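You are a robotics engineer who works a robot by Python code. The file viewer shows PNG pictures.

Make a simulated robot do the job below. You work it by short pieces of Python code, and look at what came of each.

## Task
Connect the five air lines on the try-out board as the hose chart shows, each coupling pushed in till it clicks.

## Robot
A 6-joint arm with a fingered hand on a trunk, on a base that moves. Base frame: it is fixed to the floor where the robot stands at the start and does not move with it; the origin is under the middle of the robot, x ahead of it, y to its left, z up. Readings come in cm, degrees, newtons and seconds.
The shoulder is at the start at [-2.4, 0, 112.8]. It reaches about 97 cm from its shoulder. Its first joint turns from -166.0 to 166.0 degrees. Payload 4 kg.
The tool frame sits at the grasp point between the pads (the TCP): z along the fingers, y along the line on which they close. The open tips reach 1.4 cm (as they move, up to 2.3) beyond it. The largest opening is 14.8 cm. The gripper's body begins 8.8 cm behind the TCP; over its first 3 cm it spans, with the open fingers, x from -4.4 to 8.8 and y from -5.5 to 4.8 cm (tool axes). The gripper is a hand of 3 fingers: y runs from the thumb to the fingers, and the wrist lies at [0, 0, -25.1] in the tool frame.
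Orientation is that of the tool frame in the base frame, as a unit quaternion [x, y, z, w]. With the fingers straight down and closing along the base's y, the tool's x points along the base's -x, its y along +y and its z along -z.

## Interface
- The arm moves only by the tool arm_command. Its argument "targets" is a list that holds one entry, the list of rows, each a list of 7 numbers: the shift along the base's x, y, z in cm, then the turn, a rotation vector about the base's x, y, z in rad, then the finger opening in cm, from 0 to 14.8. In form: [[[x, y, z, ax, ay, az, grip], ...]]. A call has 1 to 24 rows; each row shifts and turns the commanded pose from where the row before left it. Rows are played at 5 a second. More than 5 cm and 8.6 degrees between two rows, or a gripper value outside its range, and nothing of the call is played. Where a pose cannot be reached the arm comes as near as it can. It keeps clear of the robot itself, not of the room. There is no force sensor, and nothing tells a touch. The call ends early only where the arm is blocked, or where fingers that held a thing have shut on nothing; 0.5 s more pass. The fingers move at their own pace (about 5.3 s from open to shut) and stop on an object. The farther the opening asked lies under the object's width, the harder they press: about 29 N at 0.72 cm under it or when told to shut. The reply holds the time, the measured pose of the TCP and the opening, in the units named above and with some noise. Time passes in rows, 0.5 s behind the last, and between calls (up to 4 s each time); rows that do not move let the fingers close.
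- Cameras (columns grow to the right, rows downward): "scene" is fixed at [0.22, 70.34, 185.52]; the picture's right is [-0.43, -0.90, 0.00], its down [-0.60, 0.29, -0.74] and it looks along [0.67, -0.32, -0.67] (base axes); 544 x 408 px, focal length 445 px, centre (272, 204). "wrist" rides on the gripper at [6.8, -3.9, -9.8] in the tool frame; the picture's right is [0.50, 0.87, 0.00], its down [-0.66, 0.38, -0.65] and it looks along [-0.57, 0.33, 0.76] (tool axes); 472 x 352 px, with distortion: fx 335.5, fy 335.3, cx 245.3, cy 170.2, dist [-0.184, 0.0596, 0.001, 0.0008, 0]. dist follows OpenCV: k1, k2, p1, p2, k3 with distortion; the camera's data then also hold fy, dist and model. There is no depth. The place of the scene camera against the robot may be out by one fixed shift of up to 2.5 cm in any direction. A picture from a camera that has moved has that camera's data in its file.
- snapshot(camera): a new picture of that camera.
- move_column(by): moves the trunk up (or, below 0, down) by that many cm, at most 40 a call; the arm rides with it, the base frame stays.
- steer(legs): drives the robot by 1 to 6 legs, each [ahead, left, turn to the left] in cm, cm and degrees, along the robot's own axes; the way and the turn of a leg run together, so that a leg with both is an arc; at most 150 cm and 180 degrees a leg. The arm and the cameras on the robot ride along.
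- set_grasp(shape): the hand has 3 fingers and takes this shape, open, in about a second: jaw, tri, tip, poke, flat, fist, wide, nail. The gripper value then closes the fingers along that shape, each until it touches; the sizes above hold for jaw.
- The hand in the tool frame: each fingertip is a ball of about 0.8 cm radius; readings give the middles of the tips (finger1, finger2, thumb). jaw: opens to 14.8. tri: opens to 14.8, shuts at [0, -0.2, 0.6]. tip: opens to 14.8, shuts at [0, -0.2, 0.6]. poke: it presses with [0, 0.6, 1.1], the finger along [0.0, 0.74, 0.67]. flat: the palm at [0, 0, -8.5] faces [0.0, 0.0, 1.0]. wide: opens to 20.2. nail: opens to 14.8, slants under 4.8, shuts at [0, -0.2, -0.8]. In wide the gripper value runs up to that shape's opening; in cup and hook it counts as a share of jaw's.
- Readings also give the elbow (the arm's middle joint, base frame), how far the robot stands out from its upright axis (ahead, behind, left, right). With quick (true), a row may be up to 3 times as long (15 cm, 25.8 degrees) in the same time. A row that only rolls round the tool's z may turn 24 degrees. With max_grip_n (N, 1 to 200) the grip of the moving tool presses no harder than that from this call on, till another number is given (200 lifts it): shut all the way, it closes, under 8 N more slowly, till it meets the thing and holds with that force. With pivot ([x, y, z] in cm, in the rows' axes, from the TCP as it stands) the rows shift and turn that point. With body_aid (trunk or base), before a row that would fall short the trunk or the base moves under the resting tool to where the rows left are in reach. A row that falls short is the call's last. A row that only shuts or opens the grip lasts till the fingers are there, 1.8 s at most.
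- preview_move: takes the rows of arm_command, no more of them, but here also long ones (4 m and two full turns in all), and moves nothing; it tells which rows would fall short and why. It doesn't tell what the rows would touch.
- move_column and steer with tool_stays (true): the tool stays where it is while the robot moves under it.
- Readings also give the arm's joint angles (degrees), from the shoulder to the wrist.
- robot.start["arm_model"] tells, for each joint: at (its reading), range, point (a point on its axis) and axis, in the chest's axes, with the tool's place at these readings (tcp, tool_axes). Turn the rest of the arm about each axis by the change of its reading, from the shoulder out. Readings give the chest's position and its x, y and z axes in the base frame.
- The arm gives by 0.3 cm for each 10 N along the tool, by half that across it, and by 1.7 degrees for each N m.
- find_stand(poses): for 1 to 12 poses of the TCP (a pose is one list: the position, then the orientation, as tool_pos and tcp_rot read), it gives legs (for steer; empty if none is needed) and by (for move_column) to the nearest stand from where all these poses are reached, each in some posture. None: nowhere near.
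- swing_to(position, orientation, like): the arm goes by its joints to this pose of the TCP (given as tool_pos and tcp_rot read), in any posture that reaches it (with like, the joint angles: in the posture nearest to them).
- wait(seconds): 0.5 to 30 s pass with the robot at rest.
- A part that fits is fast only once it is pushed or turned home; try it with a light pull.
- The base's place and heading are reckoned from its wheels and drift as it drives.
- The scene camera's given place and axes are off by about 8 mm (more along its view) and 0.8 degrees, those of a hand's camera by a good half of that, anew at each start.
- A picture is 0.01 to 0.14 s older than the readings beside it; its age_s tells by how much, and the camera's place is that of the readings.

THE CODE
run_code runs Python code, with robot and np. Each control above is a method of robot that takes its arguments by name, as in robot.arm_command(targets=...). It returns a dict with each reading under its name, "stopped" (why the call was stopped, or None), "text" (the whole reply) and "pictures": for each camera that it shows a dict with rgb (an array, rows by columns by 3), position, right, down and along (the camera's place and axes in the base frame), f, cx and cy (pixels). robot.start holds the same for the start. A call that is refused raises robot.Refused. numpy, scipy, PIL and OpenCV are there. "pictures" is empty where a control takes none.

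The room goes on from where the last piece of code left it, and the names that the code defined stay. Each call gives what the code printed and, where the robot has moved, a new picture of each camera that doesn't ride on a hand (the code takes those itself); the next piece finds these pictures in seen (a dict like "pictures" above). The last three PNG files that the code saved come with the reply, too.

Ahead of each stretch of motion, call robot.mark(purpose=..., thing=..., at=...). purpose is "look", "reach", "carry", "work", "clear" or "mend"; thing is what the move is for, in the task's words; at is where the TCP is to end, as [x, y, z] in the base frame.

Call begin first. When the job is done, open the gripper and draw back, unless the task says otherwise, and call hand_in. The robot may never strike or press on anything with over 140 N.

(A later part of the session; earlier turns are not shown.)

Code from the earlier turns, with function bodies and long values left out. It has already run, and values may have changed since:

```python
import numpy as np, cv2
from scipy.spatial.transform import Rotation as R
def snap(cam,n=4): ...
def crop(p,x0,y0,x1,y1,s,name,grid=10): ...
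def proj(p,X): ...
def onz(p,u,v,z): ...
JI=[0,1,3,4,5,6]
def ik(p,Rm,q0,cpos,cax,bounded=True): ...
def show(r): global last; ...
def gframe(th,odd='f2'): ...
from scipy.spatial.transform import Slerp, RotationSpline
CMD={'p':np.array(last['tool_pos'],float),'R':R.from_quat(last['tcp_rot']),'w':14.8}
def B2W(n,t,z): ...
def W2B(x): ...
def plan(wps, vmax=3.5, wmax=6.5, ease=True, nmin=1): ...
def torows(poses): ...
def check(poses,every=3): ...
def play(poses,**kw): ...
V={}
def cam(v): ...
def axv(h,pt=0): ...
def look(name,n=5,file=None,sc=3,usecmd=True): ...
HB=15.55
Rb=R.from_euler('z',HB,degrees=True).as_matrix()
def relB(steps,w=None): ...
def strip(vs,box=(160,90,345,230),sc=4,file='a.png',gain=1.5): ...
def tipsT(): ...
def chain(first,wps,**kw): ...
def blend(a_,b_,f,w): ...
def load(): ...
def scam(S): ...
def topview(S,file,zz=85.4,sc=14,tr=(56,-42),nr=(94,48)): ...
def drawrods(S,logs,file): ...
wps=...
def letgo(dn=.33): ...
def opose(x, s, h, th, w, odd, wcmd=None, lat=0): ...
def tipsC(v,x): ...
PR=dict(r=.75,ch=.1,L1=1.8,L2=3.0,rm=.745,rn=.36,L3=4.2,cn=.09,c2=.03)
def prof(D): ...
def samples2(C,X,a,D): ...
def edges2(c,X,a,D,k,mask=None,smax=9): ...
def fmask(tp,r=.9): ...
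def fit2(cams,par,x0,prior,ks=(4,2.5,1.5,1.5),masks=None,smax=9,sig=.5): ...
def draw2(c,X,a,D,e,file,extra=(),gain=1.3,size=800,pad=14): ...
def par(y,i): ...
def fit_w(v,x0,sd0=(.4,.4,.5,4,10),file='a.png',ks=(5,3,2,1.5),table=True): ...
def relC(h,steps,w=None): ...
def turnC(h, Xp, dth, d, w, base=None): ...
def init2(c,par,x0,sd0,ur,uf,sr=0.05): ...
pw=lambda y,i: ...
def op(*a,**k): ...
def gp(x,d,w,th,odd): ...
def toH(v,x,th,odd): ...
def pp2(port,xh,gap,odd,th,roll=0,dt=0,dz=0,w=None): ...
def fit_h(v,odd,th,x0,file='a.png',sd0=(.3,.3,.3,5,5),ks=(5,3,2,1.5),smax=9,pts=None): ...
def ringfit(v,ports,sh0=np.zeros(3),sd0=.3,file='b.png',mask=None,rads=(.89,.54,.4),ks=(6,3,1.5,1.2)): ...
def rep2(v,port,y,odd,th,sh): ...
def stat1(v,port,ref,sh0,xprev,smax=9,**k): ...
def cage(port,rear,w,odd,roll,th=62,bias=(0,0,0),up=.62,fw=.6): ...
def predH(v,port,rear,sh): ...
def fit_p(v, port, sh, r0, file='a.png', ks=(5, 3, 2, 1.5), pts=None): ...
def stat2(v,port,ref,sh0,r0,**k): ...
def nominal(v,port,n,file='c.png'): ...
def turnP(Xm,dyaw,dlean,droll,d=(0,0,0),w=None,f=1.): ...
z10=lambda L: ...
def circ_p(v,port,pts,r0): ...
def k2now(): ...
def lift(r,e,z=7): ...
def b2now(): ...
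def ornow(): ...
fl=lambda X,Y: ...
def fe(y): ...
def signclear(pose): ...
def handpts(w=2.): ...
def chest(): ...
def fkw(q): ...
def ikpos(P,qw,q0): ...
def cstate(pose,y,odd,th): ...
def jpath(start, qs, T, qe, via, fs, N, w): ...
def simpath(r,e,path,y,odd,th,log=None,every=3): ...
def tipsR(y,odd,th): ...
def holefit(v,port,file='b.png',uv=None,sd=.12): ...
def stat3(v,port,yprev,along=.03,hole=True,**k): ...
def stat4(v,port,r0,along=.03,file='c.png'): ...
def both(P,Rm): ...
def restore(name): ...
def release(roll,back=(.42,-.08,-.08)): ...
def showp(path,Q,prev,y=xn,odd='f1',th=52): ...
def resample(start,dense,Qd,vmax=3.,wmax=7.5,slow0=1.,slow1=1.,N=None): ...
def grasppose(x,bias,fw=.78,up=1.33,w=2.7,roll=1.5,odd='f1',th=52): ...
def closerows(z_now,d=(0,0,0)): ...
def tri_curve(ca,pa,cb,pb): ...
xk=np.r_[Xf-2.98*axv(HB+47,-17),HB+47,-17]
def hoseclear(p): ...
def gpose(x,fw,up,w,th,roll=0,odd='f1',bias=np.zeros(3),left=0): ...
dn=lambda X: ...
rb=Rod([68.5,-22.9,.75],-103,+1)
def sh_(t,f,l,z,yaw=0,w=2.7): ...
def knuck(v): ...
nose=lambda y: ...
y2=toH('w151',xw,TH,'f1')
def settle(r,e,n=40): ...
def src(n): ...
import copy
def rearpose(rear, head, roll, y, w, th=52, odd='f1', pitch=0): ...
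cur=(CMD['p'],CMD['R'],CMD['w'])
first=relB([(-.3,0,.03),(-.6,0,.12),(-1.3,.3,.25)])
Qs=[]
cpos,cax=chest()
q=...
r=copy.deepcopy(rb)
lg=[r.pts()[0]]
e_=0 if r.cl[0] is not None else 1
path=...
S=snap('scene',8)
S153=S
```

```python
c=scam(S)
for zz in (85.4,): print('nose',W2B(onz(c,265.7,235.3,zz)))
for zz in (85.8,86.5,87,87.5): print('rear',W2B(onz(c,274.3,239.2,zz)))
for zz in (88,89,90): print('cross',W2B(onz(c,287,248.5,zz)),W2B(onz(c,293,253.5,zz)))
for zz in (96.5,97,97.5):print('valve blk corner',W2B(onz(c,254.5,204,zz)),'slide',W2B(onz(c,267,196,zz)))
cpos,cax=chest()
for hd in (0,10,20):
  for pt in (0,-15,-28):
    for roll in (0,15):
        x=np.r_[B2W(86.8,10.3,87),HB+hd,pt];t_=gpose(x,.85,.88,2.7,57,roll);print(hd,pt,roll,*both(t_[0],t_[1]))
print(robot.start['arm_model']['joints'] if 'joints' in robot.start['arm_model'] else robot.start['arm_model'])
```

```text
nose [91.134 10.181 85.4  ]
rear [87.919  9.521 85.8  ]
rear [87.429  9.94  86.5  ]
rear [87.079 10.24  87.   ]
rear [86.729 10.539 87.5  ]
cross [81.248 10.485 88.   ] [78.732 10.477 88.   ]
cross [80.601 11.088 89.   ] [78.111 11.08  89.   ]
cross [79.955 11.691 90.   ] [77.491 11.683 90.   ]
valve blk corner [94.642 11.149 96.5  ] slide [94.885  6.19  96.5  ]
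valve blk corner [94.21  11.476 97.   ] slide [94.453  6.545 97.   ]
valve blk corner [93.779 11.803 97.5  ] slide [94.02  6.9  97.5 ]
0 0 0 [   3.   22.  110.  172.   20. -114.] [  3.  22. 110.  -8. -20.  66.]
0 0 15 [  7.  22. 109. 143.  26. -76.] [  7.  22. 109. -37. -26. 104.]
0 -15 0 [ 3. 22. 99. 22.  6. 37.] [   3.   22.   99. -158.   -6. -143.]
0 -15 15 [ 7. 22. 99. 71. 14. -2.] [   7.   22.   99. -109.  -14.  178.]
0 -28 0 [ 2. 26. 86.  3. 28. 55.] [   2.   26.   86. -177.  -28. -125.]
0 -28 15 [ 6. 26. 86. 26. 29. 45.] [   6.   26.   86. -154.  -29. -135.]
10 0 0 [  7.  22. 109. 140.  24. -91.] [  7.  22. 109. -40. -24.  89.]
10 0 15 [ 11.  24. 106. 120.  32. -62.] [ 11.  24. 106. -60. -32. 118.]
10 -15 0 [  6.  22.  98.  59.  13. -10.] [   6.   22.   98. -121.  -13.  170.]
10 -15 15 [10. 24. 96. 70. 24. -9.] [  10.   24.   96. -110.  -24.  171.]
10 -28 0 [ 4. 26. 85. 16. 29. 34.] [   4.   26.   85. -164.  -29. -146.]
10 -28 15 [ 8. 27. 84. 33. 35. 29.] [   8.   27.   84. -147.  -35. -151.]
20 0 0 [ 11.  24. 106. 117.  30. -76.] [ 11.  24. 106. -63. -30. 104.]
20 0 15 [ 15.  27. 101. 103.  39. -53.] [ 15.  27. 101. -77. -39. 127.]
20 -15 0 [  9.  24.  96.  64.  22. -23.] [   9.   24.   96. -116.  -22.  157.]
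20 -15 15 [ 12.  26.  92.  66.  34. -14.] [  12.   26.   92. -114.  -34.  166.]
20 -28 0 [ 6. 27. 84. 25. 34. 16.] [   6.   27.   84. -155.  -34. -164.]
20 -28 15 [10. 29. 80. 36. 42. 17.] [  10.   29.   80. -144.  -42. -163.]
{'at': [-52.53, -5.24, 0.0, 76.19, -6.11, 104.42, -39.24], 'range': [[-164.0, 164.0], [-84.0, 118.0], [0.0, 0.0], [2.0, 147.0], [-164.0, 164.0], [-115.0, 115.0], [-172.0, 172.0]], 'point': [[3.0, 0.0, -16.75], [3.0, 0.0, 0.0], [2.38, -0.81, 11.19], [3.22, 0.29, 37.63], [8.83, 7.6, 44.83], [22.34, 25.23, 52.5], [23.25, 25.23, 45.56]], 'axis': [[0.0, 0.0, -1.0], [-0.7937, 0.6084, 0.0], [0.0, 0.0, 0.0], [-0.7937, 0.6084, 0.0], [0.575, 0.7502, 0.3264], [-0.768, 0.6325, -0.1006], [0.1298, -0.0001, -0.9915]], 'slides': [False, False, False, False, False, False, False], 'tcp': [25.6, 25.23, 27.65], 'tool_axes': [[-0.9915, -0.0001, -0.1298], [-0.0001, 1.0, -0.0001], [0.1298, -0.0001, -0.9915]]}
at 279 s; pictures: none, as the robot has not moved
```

```python
xg=np.r_[B2W(87.2,10.15,86.85),HB+1,-20]
t_=gpose(xg,.85,.88,3.0,55,6);T=(t_[0]+Rb@[-2.2,0,6.0],R.from_matrix(t_[1]),3.0)
qs=np.array(last['joint angles'])[JI];qe=both(T[0],t_[1])[0];print(W2B(T[0]),qs,qe)
cur=(CMD['p'],CMD['R'],CMD['w']);print(W2B(cur[0]))
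dense,Qd=jpath(cur,qs,T,qe,[(78.2,31.5,92.5),(80,24,97),(83.5,14,96.3)],[(.25,.1),(.5,.4),(.8,.85)],80,3.0)
dense=[(p[0],p[1],.85 if i<22 else min(3.0,1.6+(i-22)*.06)) for i,p in enumerate(dense)]
path,Q=resample(cur,dense,Qd,3.5,7.5,1.2,1.)
showp(path,Q,cur);print([round(p[2],1) for p in path])
print(robot.preview_move(targets=[torows(path)])['text'][:300])
```

```text
[86.1   10.169 93.386] [ -8.9  17.9 114.  105.5  26.7 -73.5] [ 5. 17. 93. 19. 25. 44.]
[78.018 32.875 87.088]
[77.5 32.3 87.5] [44. -0. -1.] [ -9.  16. 114. 105.  27. -73.] sign 35.6 zmin 86.8 step 1.4 1.1
[77.6 31.8 89.6] [44.  0. -0.] [ -8.  14. 114. 102.  27. -68.] sign 35.8 zmin 88.9 step 2.1 1.1
[77.8 30.5 92.3] [42.  0.  1.] [ -7.  11. 113.  94.  26. -59.] sign 35.8 zmin 91.6 step 3.1 2.4
[78.3 28.1 94.4] [38. -0.  2.] [ -5.   9. 112.  86.  26. -47.] sign 34.9 zmin 93.5 step 3.3 4.0
[78.9 25.3 95.8] [34. -2.  4.] [ -2.   7. 110.  77.  26. -34.] sign 33.5 zmin 94.8 step 3.3 5.1
[79.7 22.2 96.1] [28. -5.  6.] [ -0.   8. 108.  65.  26. -19.] sign 31.8 zmin 95.0 step 3.2 6.7
[80.5 19.4 96. ] [22. -9.  7.] [  2.   8. 105.  54.  26.  -4.] sign 30.1 zmin 94.8 step 3.0 7.0
[81.4 16.7 95.9] [ 16. -12.   8.] [  3.   9. 102.  43.  25.  12.] sign 28.3 zmin 94.6 step 3.0 7.0
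[82.5 14.  95.6] [  9. -14.   7.] [ 4. 11. 99. 32. 25. 26.] sign 25.8 zmin 94.2 step 3.1 7.0
[83.8 12.  94.6] [  4. -16.   7.] [ 4. 13. 96. 25. 25. 36.] sign 24.0 zmin 93.2 step 2.7 5.2
[84.6 10.9 93.5] [  2. -17.   7.] [ 5. 16. 94. 21. 25. 41.] sign 23.1 zmin 92.1 step 1.8 2.7
[85.1 10.3 92.7] [  1. -17.   6.] [ 5. 17. 93. 19. 25. 44.] sign 22.5 zmin 91.4 step 1.2 1.2
[0.8, 0.8, 1.6, 2.0, 2.4, 2.8, 3.0, 3.0, 3.0, 3.0, 3.0, 3.0]
every row is in reach
fingertips at the last pose, as now bent (base frame): [[81.4, 33.0, 93.6], [80.2, 31.8, 92.5], [79.7, 33.8, 92.7]]
at 279 s; pictures: scene
```

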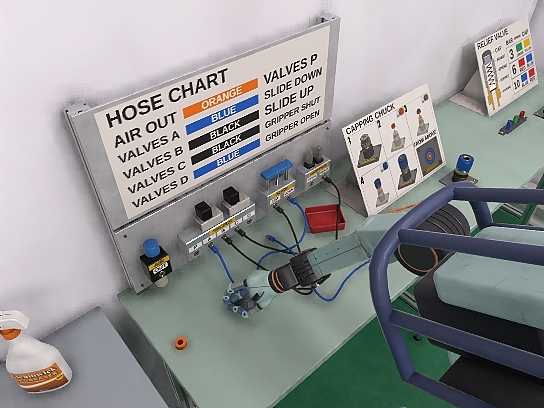

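```python
robot.mark(purpose='mend',thing='second blue air line coupling',at=path[-1][0].round(1).tolist())
play(path);print(load())
look('w154',file='b.png',usecmd=False);S=snap('scene',5);topview(S,'a.png')
```

```text
stopped None | t 281.8 pos [80.15, 32.74, 93.39] rot [0.888, 0.347, 0.303, -0.007] w 3.03 
 tips [[2.02, 1.23, 0.65], [-2.07, 1.08, 0.66], [0.02, -2.33, 0.57]] q [5.1, 16.9, 0.0, 93.3, 19.4, 24.7, 42.9]
 err(board) [-0.11 -0.11  0.  ] [0.11 0.04 0.  ]
1
at 282 s; pictures: scene, b.png, a.png
```

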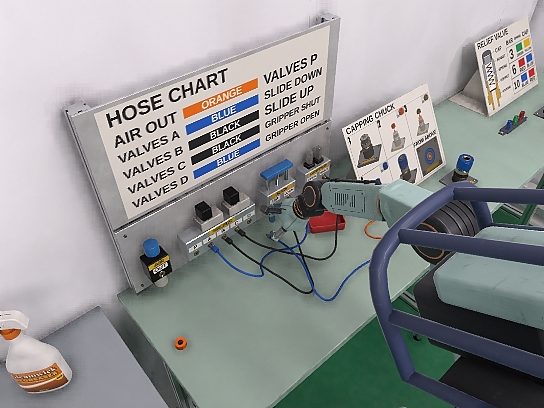

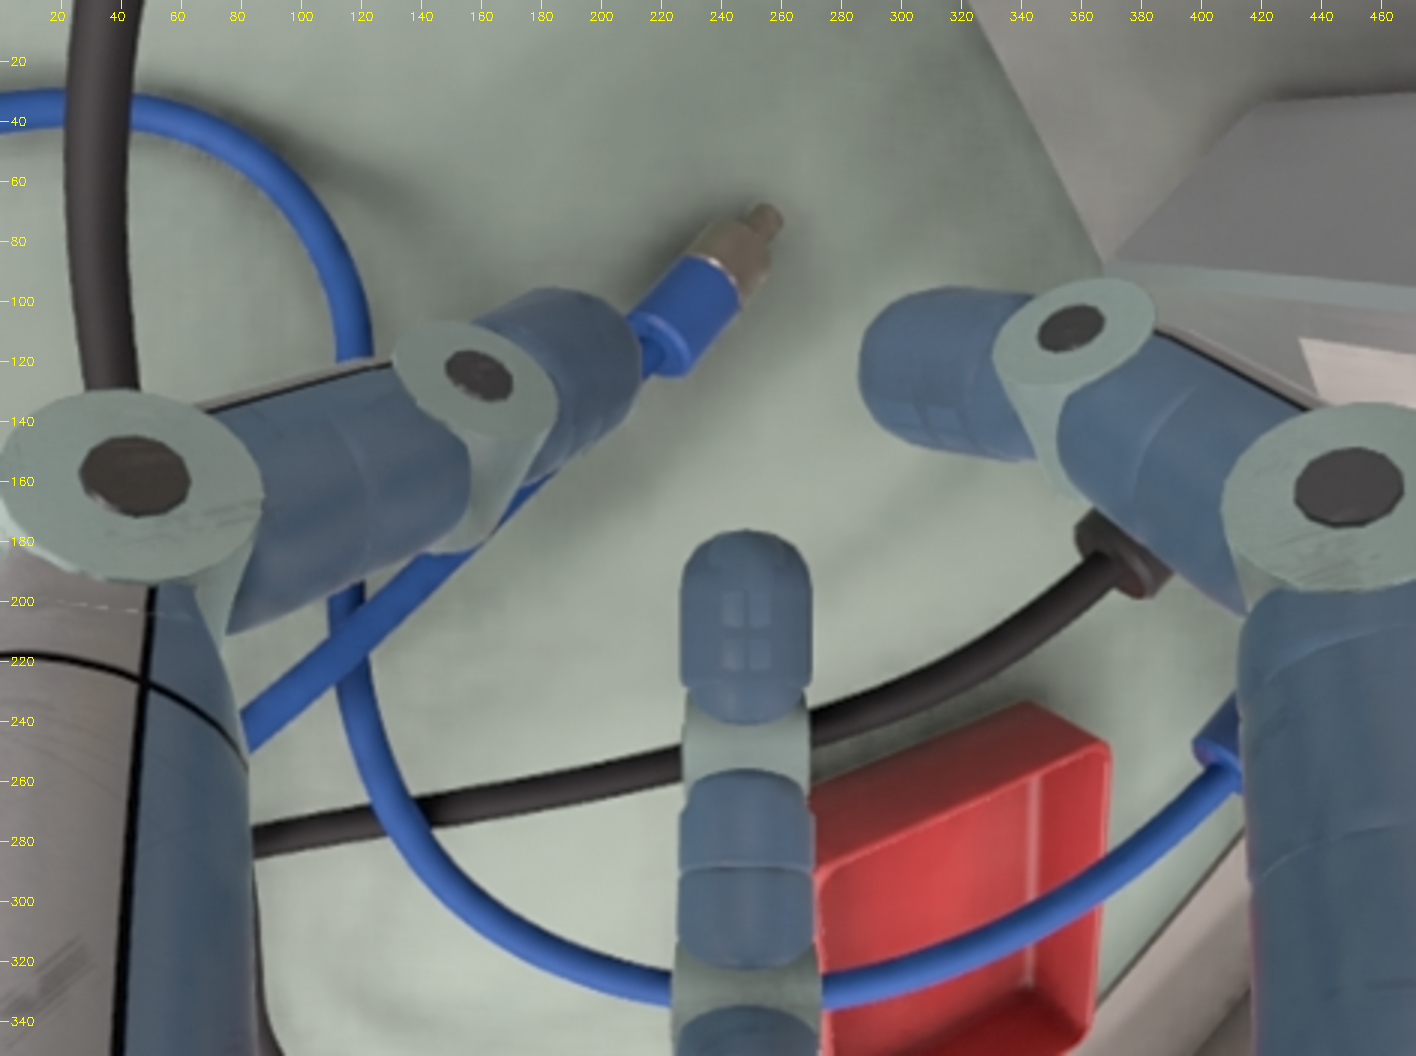

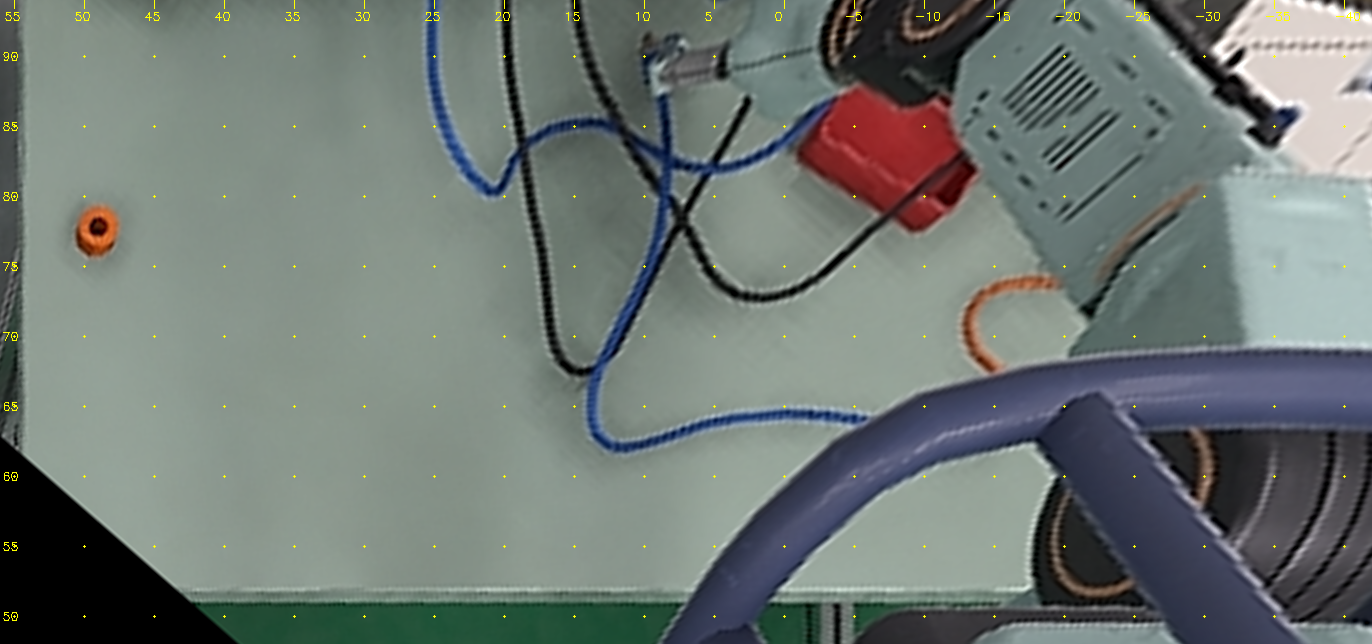

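```python
def fit_n(v,x0,sd0=(.6,.6,.6,6,10),file='a.png',ks=(5,3,2,1.5),pts=None,zt=85.03,sz=.06):
    c=cam(v);par=lambda y,i:(y[:3],axv(y[3],y[4]),PR)
    def pri(y):
        sp_,cp_=np.sin(np.radians(y[4])),np.cos(np.radians(y[4]));return np.r_[(y-x0)/sd0,(min(y[2]-.715*cp_,y[2]+2.96*sp_-.74*cp_,y[2]+4.16*sp_-.34*cp_)-zt)/sz]
    x1=init2(c,par,x0,np.array(sd0),*pts) if pts else x0
    y,sd,ee,rms=fit2([c],par,x1,pri,ks,[fmask(tipsT())]);print('coupling',W2B(y[:3]),'heading(board),pitch',(y[3:]-[HB,0]).round(1),'sd',sd,'rms',round(rms,2),'n',ee[0][0].sum());draw2(c,*par(y,0),ee[0],file,pad=30);return y
xf=fit_n('w154',xg,pts=((220,114),(248,81)))
c=scam(S153);print(proj(c,np.array([xf[:3],xf[:3]+4.2*axv(xf[3],xf[4])])))
```

```text
coupling [87.407  9.716 86.768] heading(board),pitch [ -1.5 -20.2] sd [0.024 0.021 0.067 0.301 0.511] rms 0.71 n 89
[[274.91  238.257]
 [266.672 234.198]]
at 282 s; pictures: scene, a.png
```

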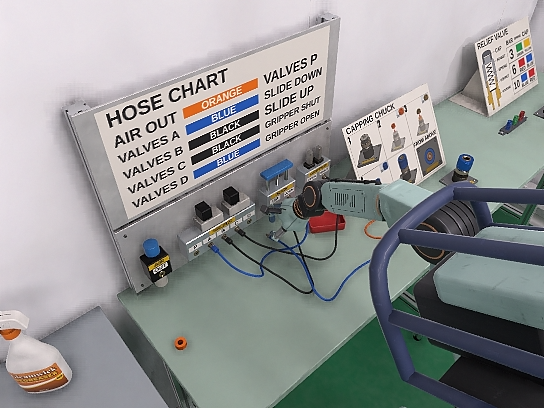

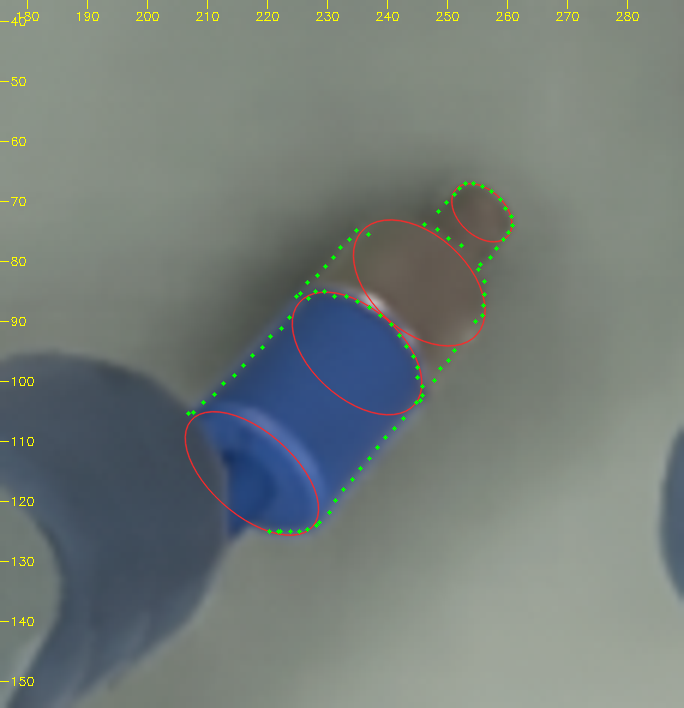

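```python
print(gpose.__code__.co_filename)
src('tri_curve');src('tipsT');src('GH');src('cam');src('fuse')
print([k for k in V.keys()][-50:])
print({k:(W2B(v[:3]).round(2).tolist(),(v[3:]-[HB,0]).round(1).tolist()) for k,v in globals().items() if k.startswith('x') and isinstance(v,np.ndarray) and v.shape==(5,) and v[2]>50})
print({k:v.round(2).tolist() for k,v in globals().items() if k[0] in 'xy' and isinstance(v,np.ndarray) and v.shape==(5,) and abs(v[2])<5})
for k in list(V.keys())[-45:]:
    r_=V[k]['read'];print(k,r_['clock'],W2B(np.array(r_['tool_pos'])).round(2),r_['width'],V[k]['cmd']['w'],round((r_['chest axes'][0][2]+.2044)*1e4))
```

```text
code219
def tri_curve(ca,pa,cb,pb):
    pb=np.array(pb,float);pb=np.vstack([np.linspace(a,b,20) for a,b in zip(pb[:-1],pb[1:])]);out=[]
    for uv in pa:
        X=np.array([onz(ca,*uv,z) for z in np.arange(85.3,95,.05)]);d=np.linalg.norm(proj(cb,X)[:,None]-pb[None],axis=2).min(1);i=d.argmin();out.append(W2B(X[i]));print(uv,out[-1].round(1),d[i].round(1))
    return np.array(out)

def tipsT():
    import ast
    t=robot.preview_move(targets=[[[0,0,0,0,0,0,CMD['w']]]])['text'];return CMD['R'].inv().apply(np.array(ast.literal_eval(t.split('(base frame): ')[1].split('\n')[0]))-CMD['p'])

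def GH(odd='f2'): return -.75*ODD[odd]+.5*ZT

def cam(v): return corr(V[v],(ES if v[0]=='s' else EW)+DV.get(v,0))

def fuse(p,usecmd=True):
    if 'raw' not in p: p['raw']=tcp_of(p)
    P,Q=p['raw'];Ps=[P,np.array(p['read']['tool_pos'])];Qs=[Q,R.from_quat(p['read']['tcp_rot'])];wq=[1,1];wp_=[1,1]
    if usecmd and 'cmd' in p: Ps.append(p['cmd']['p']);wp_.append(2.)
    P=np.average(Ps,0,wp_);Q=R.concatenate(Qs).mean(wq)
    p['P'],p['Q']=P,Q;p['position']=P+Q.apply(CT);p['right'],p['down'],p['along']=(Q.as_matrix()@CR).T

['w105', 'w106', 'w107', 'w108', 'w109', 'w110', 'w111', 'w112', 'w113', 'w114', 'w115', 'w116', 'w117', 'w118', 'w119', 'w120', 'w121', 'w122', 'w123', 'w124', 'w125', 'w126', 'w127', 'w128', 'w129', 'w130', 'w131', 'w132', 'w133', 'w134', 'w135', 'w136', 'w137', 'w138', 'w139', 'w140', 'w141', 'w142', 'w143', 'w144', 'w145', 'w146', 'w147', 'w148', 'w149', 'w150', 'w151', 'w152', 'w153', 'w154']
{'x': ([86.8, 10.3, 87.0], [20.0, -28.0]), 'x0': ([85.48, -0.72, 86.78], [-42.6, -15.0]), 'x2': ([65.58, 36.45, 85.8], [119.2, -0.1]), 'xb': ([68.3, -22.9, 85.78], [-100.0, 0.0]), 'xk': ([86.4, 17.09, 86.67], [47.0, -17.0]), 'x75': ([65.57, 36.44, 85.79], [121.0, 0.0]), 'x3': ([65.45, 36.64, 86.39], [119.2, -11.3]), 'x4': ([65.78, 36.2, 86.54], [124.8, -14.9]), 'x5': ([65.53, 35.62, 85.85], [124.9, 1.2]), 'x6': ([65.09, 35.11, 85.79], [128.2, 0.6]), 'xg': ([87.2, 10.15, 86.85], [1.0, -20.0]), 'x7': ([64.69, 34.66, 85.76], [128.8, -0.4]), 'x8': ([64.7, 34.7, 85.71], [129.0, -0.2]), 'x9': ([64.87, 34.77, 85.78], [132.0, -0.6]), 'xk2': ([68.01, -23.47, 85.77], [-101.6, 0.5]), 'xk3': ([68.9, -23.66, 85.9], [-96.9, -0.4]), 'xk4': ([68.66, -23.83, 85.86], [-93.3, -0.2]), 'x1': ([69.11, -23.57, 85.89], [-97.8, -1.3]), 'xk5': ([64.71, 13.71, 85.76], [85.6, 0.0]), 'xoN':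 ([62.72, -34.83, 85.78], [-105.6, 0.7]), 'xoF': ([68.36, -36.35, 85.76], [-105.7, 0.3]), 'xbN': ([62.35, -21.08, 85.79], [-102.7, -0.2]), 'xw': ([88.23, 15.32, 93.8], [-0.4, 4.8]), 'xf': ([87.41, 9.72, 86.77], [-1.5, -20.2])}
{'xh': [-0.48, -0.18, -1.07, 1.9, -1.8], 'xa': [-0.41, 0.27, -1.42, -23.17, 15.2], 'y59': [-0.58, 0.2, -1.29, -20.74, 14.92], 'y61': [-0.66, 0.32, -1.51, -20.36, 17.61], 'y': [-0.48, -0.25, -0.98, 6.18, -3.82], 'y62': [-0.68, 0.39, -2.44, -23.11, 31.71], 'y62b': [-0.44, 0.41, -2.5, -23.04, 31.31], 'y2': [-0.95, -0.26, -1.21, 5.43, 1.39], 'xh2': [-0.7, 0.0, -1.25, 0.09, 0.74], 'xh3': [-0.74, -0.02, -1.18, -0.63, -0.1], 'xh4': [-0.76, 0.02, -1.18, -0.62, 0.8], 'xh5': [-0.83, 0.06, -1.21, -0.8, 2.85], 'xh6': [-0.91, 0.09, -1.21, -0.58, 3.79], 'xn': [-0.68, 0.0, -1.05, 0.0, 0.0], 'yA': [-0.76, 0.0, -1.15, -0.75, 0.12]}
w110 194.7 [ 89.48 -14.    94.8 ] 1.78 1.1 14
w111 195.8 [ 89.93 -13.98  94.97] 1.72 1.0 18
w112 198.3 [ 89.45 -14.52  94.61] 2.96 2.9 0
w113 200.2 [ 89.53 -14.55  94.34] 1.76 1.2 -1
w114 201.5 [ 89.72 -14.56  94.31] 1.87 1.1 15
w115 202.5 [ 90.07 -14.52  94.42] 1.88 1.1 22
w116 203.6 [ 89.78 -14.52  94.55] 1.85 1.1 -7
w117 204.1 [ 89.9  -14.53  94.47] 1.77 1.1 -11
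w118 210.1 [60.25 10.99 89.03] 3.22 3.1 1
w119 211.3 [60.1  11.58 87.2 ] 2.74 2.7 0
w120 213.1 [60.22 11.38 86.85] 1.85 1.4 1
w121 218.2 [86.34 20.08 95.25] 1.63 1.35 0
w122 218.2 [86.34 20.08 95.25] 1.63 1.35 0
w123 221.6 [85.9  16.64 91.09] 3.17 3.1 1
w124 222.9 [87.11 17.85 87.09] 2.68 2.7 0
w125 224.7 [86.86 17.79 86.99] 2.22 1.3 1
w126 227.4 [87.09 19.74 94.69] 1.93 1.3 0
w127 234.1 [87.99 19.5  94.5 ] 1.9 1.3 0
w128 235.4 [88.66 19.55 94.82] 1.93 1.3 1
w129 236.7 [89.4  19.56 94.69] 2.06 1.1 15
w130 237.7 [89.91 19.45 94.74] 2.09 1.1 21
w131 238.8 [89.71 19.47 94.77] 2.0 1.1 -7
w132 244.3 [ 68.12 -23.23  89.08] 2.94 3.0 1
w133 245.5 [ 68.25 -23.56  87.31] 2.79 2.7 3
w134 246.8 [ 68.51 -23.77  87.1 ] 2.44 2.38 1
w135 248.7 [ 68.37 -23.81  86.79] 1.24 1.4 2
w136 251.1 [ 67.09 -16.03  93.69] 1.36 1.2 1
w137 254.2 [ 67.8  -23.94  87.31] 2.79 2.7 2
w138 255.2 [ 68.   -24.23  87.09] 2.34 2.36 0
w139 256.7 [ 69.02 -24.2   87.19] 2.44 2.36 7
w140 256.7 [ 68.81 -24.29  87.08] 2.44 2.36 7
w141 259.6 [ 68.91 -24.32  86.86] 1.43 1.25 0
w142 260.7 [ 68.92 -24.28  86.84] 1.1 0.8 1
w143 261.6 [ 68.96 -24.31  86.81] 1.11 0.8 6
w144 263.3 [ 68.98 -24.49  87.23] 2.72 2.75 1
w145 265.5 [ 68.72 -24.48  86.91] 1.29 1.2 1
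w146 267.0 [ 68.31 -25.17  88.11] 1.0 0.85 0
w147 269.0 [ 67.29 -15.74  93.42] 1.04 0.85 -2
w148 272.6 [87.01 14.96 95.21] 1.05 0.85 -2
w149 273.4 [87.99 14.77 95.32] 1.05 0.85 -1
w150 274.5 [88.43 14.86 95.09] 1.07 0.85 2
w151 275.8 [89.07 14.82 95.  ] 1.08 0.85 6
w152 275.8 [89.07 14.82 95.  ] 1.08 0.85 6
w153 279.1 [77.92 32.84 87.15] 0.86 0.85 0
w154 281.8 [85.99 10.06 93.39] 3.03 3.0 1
at 282 s; pictures: none, as the robot has not moved
```

```python
crop(S,230,195,330,275,13,'a.png')
cw=cam('w154');cs=scam(S153)
print('b2');Hb2=tri_curve(cw,[(170,170),(150,188),(117,215),(85,242)],cs,[(275,239.5),(280,243),(287,248),(293,253),(300,260),(306,270)])
print('b1');Hb1=tri_curve(cw,[(60,40),(90,57),(110,85),(117,115),(115,200),(120,245),(135,275),(165,308),(220,329),(280,329),(330,315),(370,293),(400,268)],cs,[(257,268),(258,261),(262,256),(270,252),(280,250),(290,247),(297,243.5),(302,237),(305,228),(305,217),(301,209),(296,204)])
print('k1 up');Hk1=tri_curve(cw,[(88,280),(135,271),(180,263),(225,254),(275,241),(310,228),(340,210),(365,189)],cs,[(282,212),(288,219),(292,228),(296,239),(299,250),(302,262)])
print('k2 C');Hk2=tri_curve(cw,[(35,3),(33,40),(34,80),(37,125)],cs,[(244,235),(252,241),(262,245.5),(274,249),(285,251.5),(293,253)])
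```

```text
b2
(170, 170) [83.7  8.8 85.4] 0.1
(150, 188) [82.2  9.  85.6] 0.1
(117, 215) [80.1  9.5 86.6] 0.0
(85, 242) [78.   9.7 86.7] 0.0
b1
(60, 40) [84.1 17.3 87.6] 0.0
(90, 57) [84.6 16.  86.7] 0.1
(110, 85) [84.4 14.5 86.6] 0.2
(117, 115) [83.7 13.2 86.8] 0.1
(115, 200) [81.  10.8 88.6] 0.2
(120, 245) [79.9  9.5 89.7] 0.1
(135, 275) [79.4  8.3 90.2] 0.2
(165, 308) [79.4  6.7 91.4] 0.2
(220, 329) [80.3  4.6 92.5] 0.2
(280, 329) [82.2  2.8 93.4] 0.3
(330, 315) [84.2  1.5 94. ] 0.1
(370, 293) [86.3  0.9 94.4] 0.1
(400, 268) [88.1  0.8 94.7] 0.3
k1 up
(88, 280) [77.5  9.2 89.3] 0.0
(135, 271) [79.4  8.2 89.9] 0.1
(180, 263) [81.2  7.4 90.8] 0.1
(225, 254) [82.9  6.9 91.9] 0.1
(275, 241) [84.7  6.4 93. ] 0.0
(310, 228) [86.1  6.1 93.7] 0.0
(340, 210) [87.3  6.2 94.3] 0.0
(365, 189) [88.9  5.6 94.1] 0.4
k2 C
(35, 3) [84.2 17.9 92.7] 0.2
(33, 40) [83.4 17.3 92.2] 0.3
(34, 80) [82.6 16.5 91.9] 0.1
(37, 125) [81.6 15.4 91.2] 0.3
at 282 s; pictures: a.png
```

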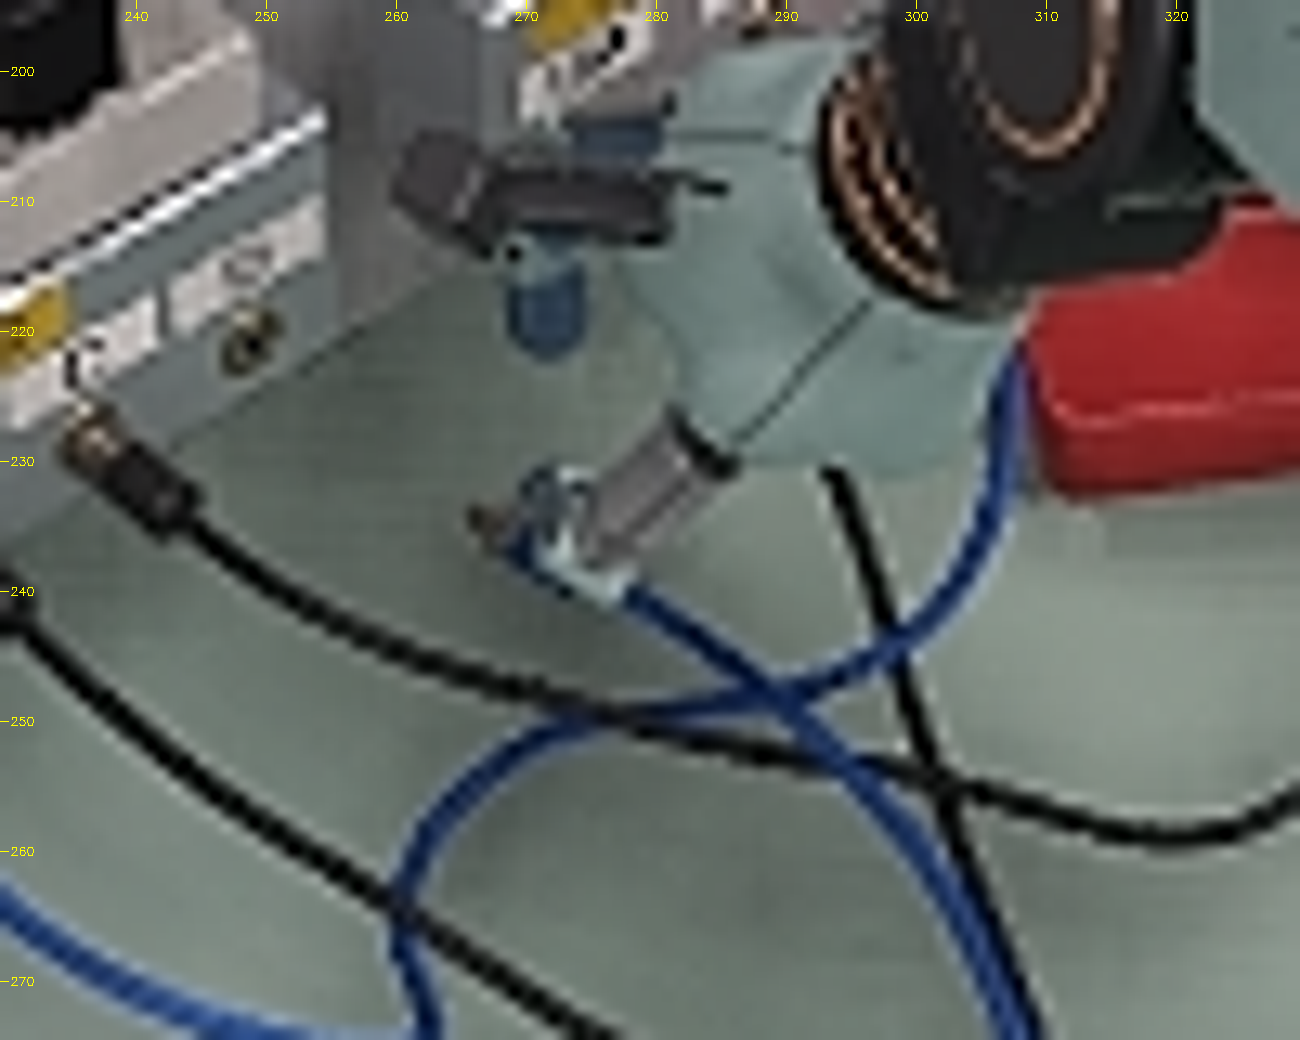

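```python
bias=Rb@[.1,.08,-.04]
g=gpose(xf,.85,.88,2.9,57,-2,bias=bias);print(W2B(g[0]),both(g[0],g[1]))
wps=[(B2W(87.3,10.9,91.5),blend((CMD['p'],CMD['R'].as_matrix(),3.),g,.7,2.9)[1],3.0),(g[0]+Rb@[-.2,.05,1.9],g[1],3.0)]
path=plan(wps,vmax=1.3);check(path,2)
for p in path:
    X=(p[0]+p[1].apply(handpts(p[2])))@Rb;print(X[X[:,0].argmax()].round(1),end=' ')
robot.mark(purpose='mend',thing='second blue air line coupling',at=g[0].round(1).tolist())
play(path);print(load())
look('w155',file='b.png',usecmd=False);xf2=fit_n('w155',xf)
```

```text
[88.609  9.768 87.261] (array([ 2., 24., 93., -1., 15., 59.]), array([   2.,   24.,   93.,  179.,  -15., -121.]))
Traceback (most recent call last):
  File "code269", line 3, in <module>
    wps=[(B2W(87.3,10.9,91.5),blend((CMD['p'],CMD['R'].as_matrix(),3.),g,.7,2.9)[1],3.0),(g[0]+Rb@[-.2,.05,1.9],g[1],3.0)]
                              ~~~~~^^^^^^^^^^^^^^^^^^^^^^^^^^^^^^^^^^^^^^^^^^^^^
  File "code56", line 4, in blend
    def blend(a_,b_,f,w): return (a_[0]*(1-f)+b_[0]*f,Slerp([0,1],R.concatenate([a_[1],b_[1]]))(f),w)
                                                                  ~~~~~~~~~~~~~^^^^^^^^^^^^^^^
TypeError: input must contain Rotation objects only
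at 282 s; pictures: none, as the robot has not moved
```

```python
Rmid=Slerp([0,1],R.concatenate([CMD['R'],R.from_matrix(g[1])]))(.7).as_matrix()
wps=[(B2W(87.3,10.9,91.5),Rmid,3.0),(g[0]+Rb@[-.2,.05,1.9],g[1],3.0)]
path=plan(wps,vmax=1.3);check(path,2)
for p in path:
    X=(p[0]+p[1].apply(handpts(p[2])))@Rb;print(X[X[:,0].argmax()].round(1),end=' ');assert X[:,0].max()<92.1
robot.mark(purpose='mend',thing='second blue air line coupling',at=g[0].round(1).tolist())
play(path);print(load())
look('w155',file='b.png',usecmd=False);xf2=fit_n('w155',xf)
```

```text
1 tcp [87.1 10.9 91.8] cam [ 84.6  17.5 102.2] wr [ 72.4  10.6 112.1] q [ 2. 19. 93.  6. 21. 54.] e 0.0 dq 8
3 tcp [88.2 10.3 89.7] cam [85.6 17.3 99.8] wr [ 73.2  10.9 109.8] q [ 2. 22. 92. -0. 18. 59.] e 0.0 dq 2
4 tcp [88.4  9.8 89.2] cam [85.8 17.  99.1] wr [ 73.4  10.7 109.2] q [ 2. 22. 92. -1. 17. 59.] e 0.0 dq 1
[89.4 10.4 94.2] [90.  10.8 93.2] [90.6 10.8 92.2] [91.1 10.2 91.1] [91.3  9.8 90.6] stopped None | t 283.1 pos [82.42, 33.2, 89.29] rot [0.876, 0.366, 0.309, 0.058] w 3.14 
 tips [[2.02, 1.23, 0.65], [-1.89, 1.15, 0.51], [0.02, -2.33, 0.57]] q [2.1, 22.2, 0.0, 92.4, -1.3, 16.9, 59.3]
 err(board) [-0.11  0.07  0.13] [-0.09  0.19 -0.09]
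1
coupling [87.544  9.517 86.636] heading(board),pitch [ -1.4 -17.3] sd [0.019 0.028 0.047 0.354 0.412] rms 0.73 n 85
at 283 s; pictures: scene, b.png, a.png
```

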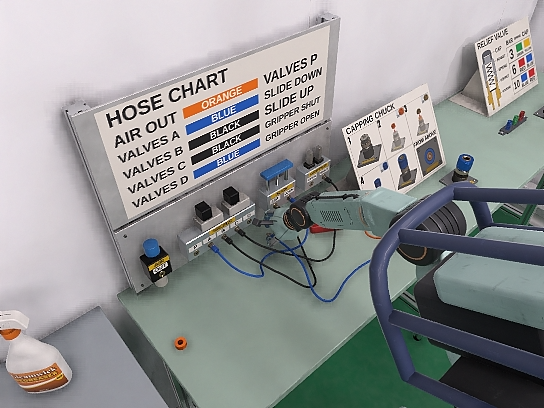

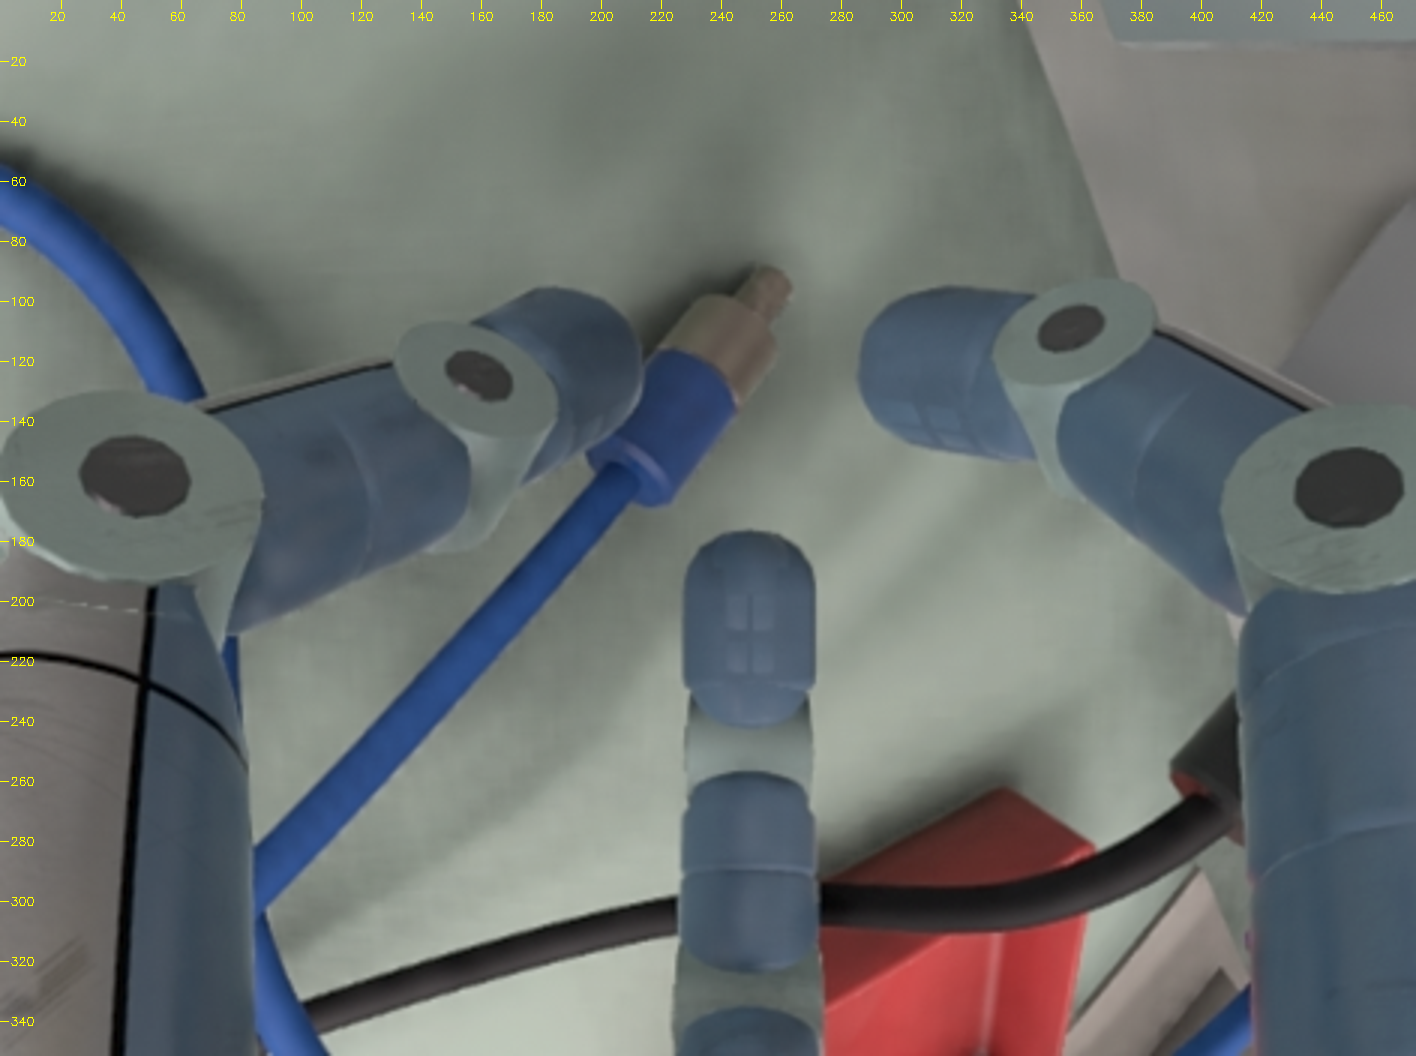

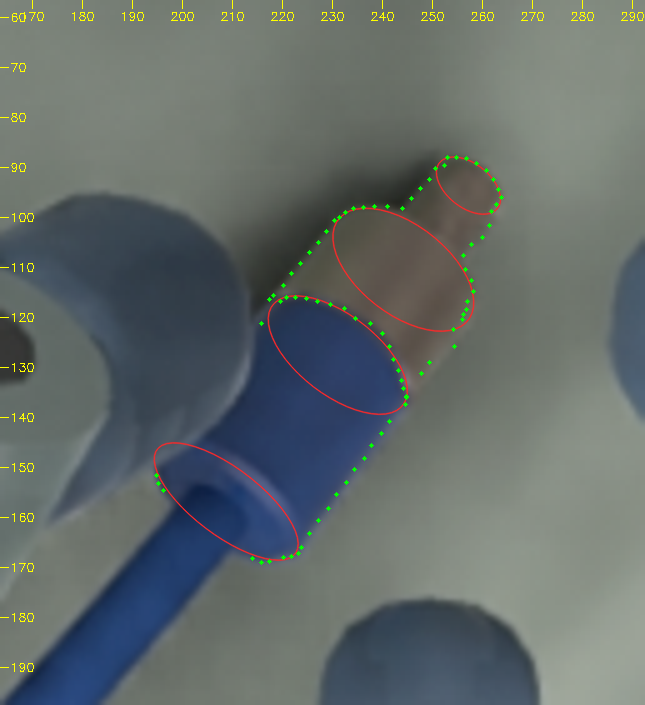

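```python
bias=Rb@[.1,.0,-.16]
g=gpose(xf2,.85,.88,2.7,56.5,-2,bias=bias);print(W2B(g[0]))
play(plan([g],vmax=.9));print(load())
look('w156',file='b.png',usecmd=False);xf3=fit_n('w156',xf2);print(toH('w156',xf3,57,'f1'));tipsC('w156',xf3)
print('C then',toH('w124',xk,57,'f1'))
strip(['w124','w156','w125'],(180,90,320,220),3,'c.png')
```

```text
[88.717  9.491 87.064]
stopped None | t 284.4 pos [82.79, 32.9, 87.09] rot [0.869, 0.366, 0.328, 0.061] w 2.73 
 tips [[1.92, 1.14, 0.61], [-1.93, 1.12, 0.61], [0.0, -2.15, 0.59]] q [2.5, 23.8, 0.0, 94.7, -0.6, 10.7, 58.2]
 err(board) [-0.14  0.01  0.03] [-0.21  0.27  0.14]
2
coupling [87.566  9.479 86.563] heading(board),pitch [ -1.1 -16.7] sd [0.02  0.024 0.041 0.284 0.325] rms 0.72 n 86
[-0.811  0.054 -0.868  0.21   1.324]
tips in coupling [[2.42, -0.03, 2.3], [0.6, -2.08, -0.32], [0.53, 1.65, -0.35]] z [3.04 1.06 1.04]
C then [-0.907 -0.161 -0.699  2.183 -0.577]
at 284 s; pictures: scene, b.png, a.png, c.png
```

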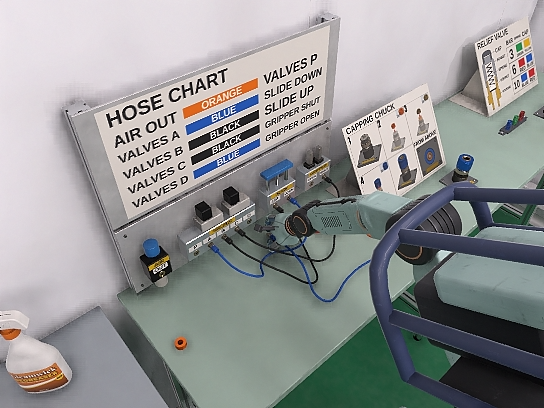

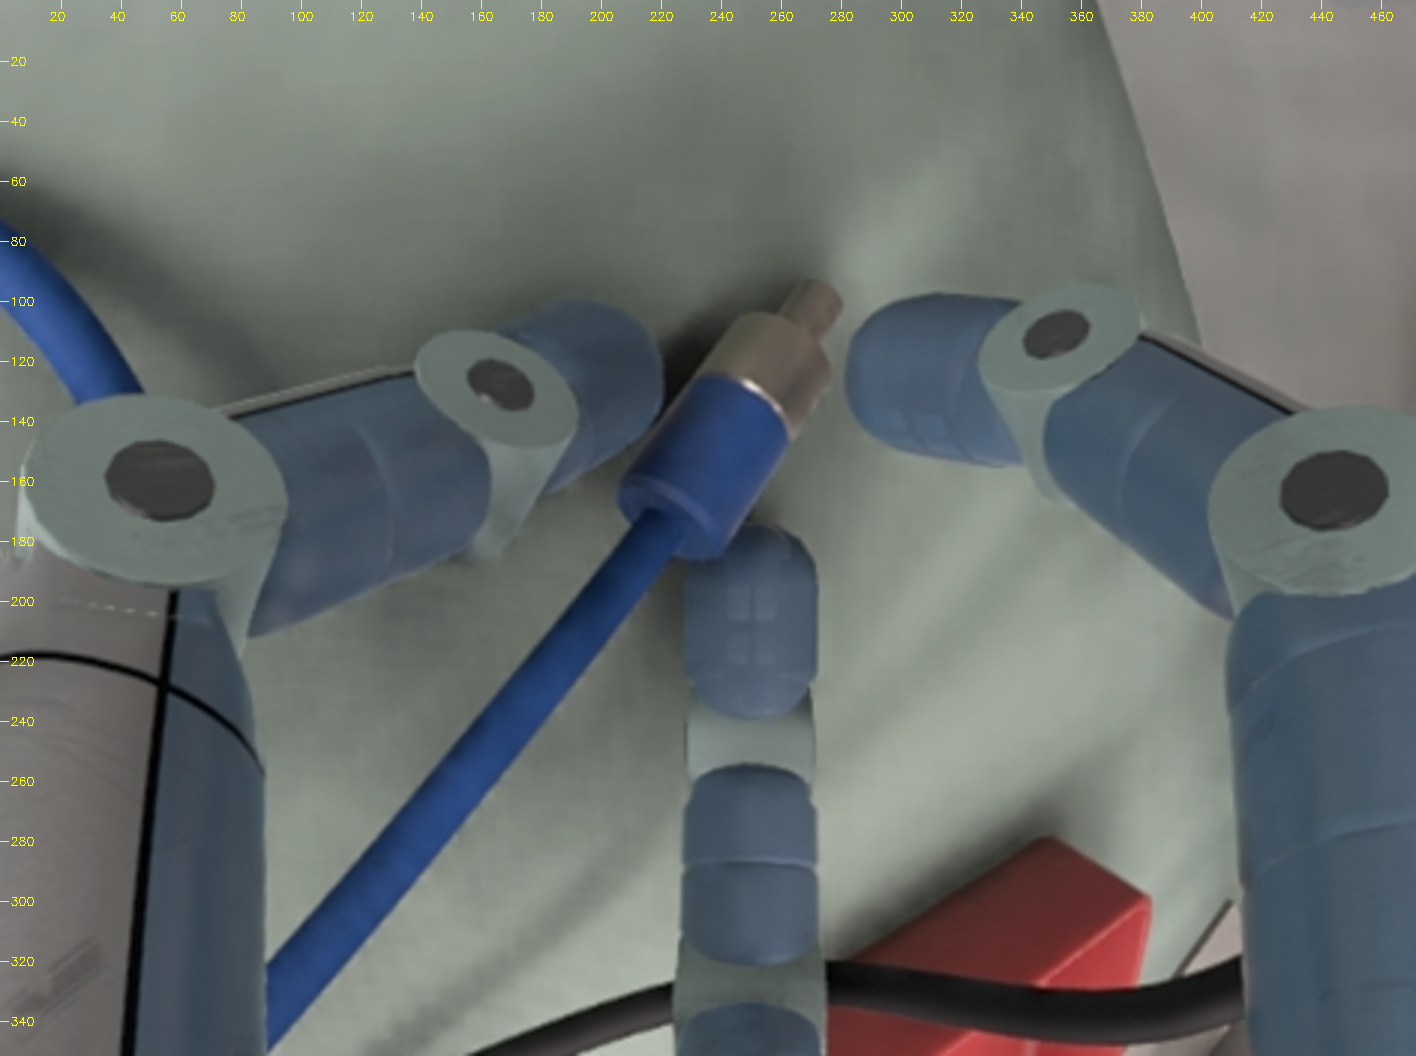

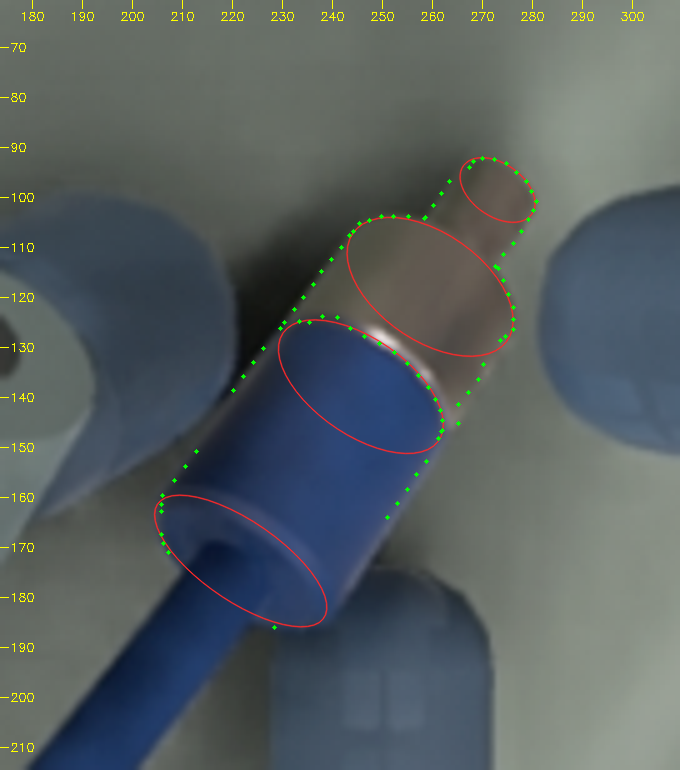

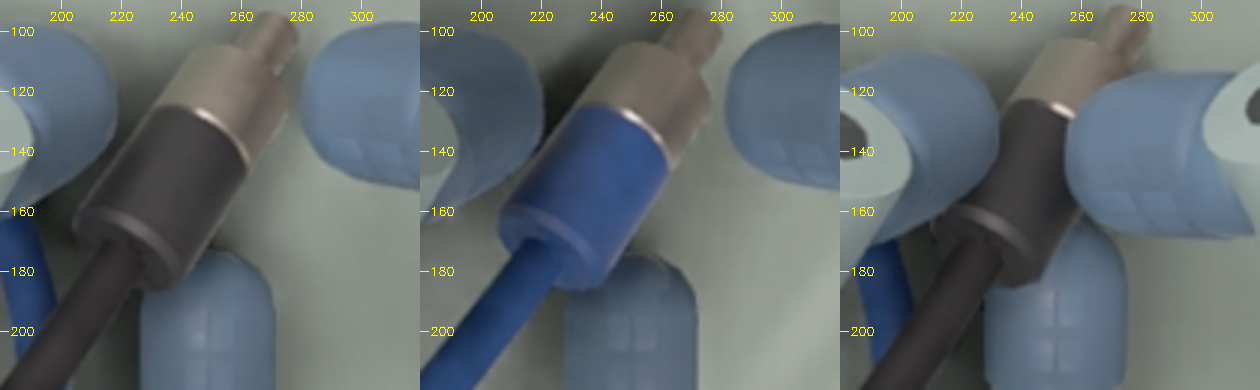

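```python
p0=CMD['p']+Rb@[.06,.07,0]
rows=[(p0+[0,0,dz],CMD['R'],w) for w,dz in ((2.36,-.08),(2.36,-.15),(1.3,-.21),(1.3,-.26),(1.3,-.29),(1.3,-.31))]
play(rows,max_grip_n=11);print(load())
look('w157',file='b.png',usecmd=False);OD='f1';TH=57
yD=fit_h('w157','f1',57,toH('w156',xf3,57,'f1')+[0,0,.15,0,0]);tipsR(yD,'f1',57)
strip(['w156','w157','w125'],(180,90,320,220),3,'c.png')
```

```text
stopped None | t 286.0 pos [82.76, 32.81, 86.84] rot [0.869, 0.364, 0.331, 0.061] w 1.94 
 tips [[1.11, 0.56, 0.34], [-0.91, 0.69, 0.35], [0.0, -1.62, 0.51]] q [2.5, 24.0, 0.0, 94.9, -0.6, 10.1, 58.3]
 err(board) [-0.25 -0.14  0.09] [-0.1  -0.08 -0.04]
4
in hand [-0.8    0.204 -0.471 -0.81  -1.954] sd [0.063 0.054 0.105 0.34  0.782] rms 0.67 n 50 
 tips [[1.63, -0.28, 1.27], [0.84, -1.38, -0.12], [0.64, 1.08, -0.52]] nose [ 3.437  0.144 -0.616]
read tips in coupling [[1.72, -0.11, 1.39], [0.87, -1.24, -0.06], [0.79, 1.21, -0.46]] D [1.39 1.25 1.29]
at 286 s; pictures: scene, b.png, a.png, c.png
```

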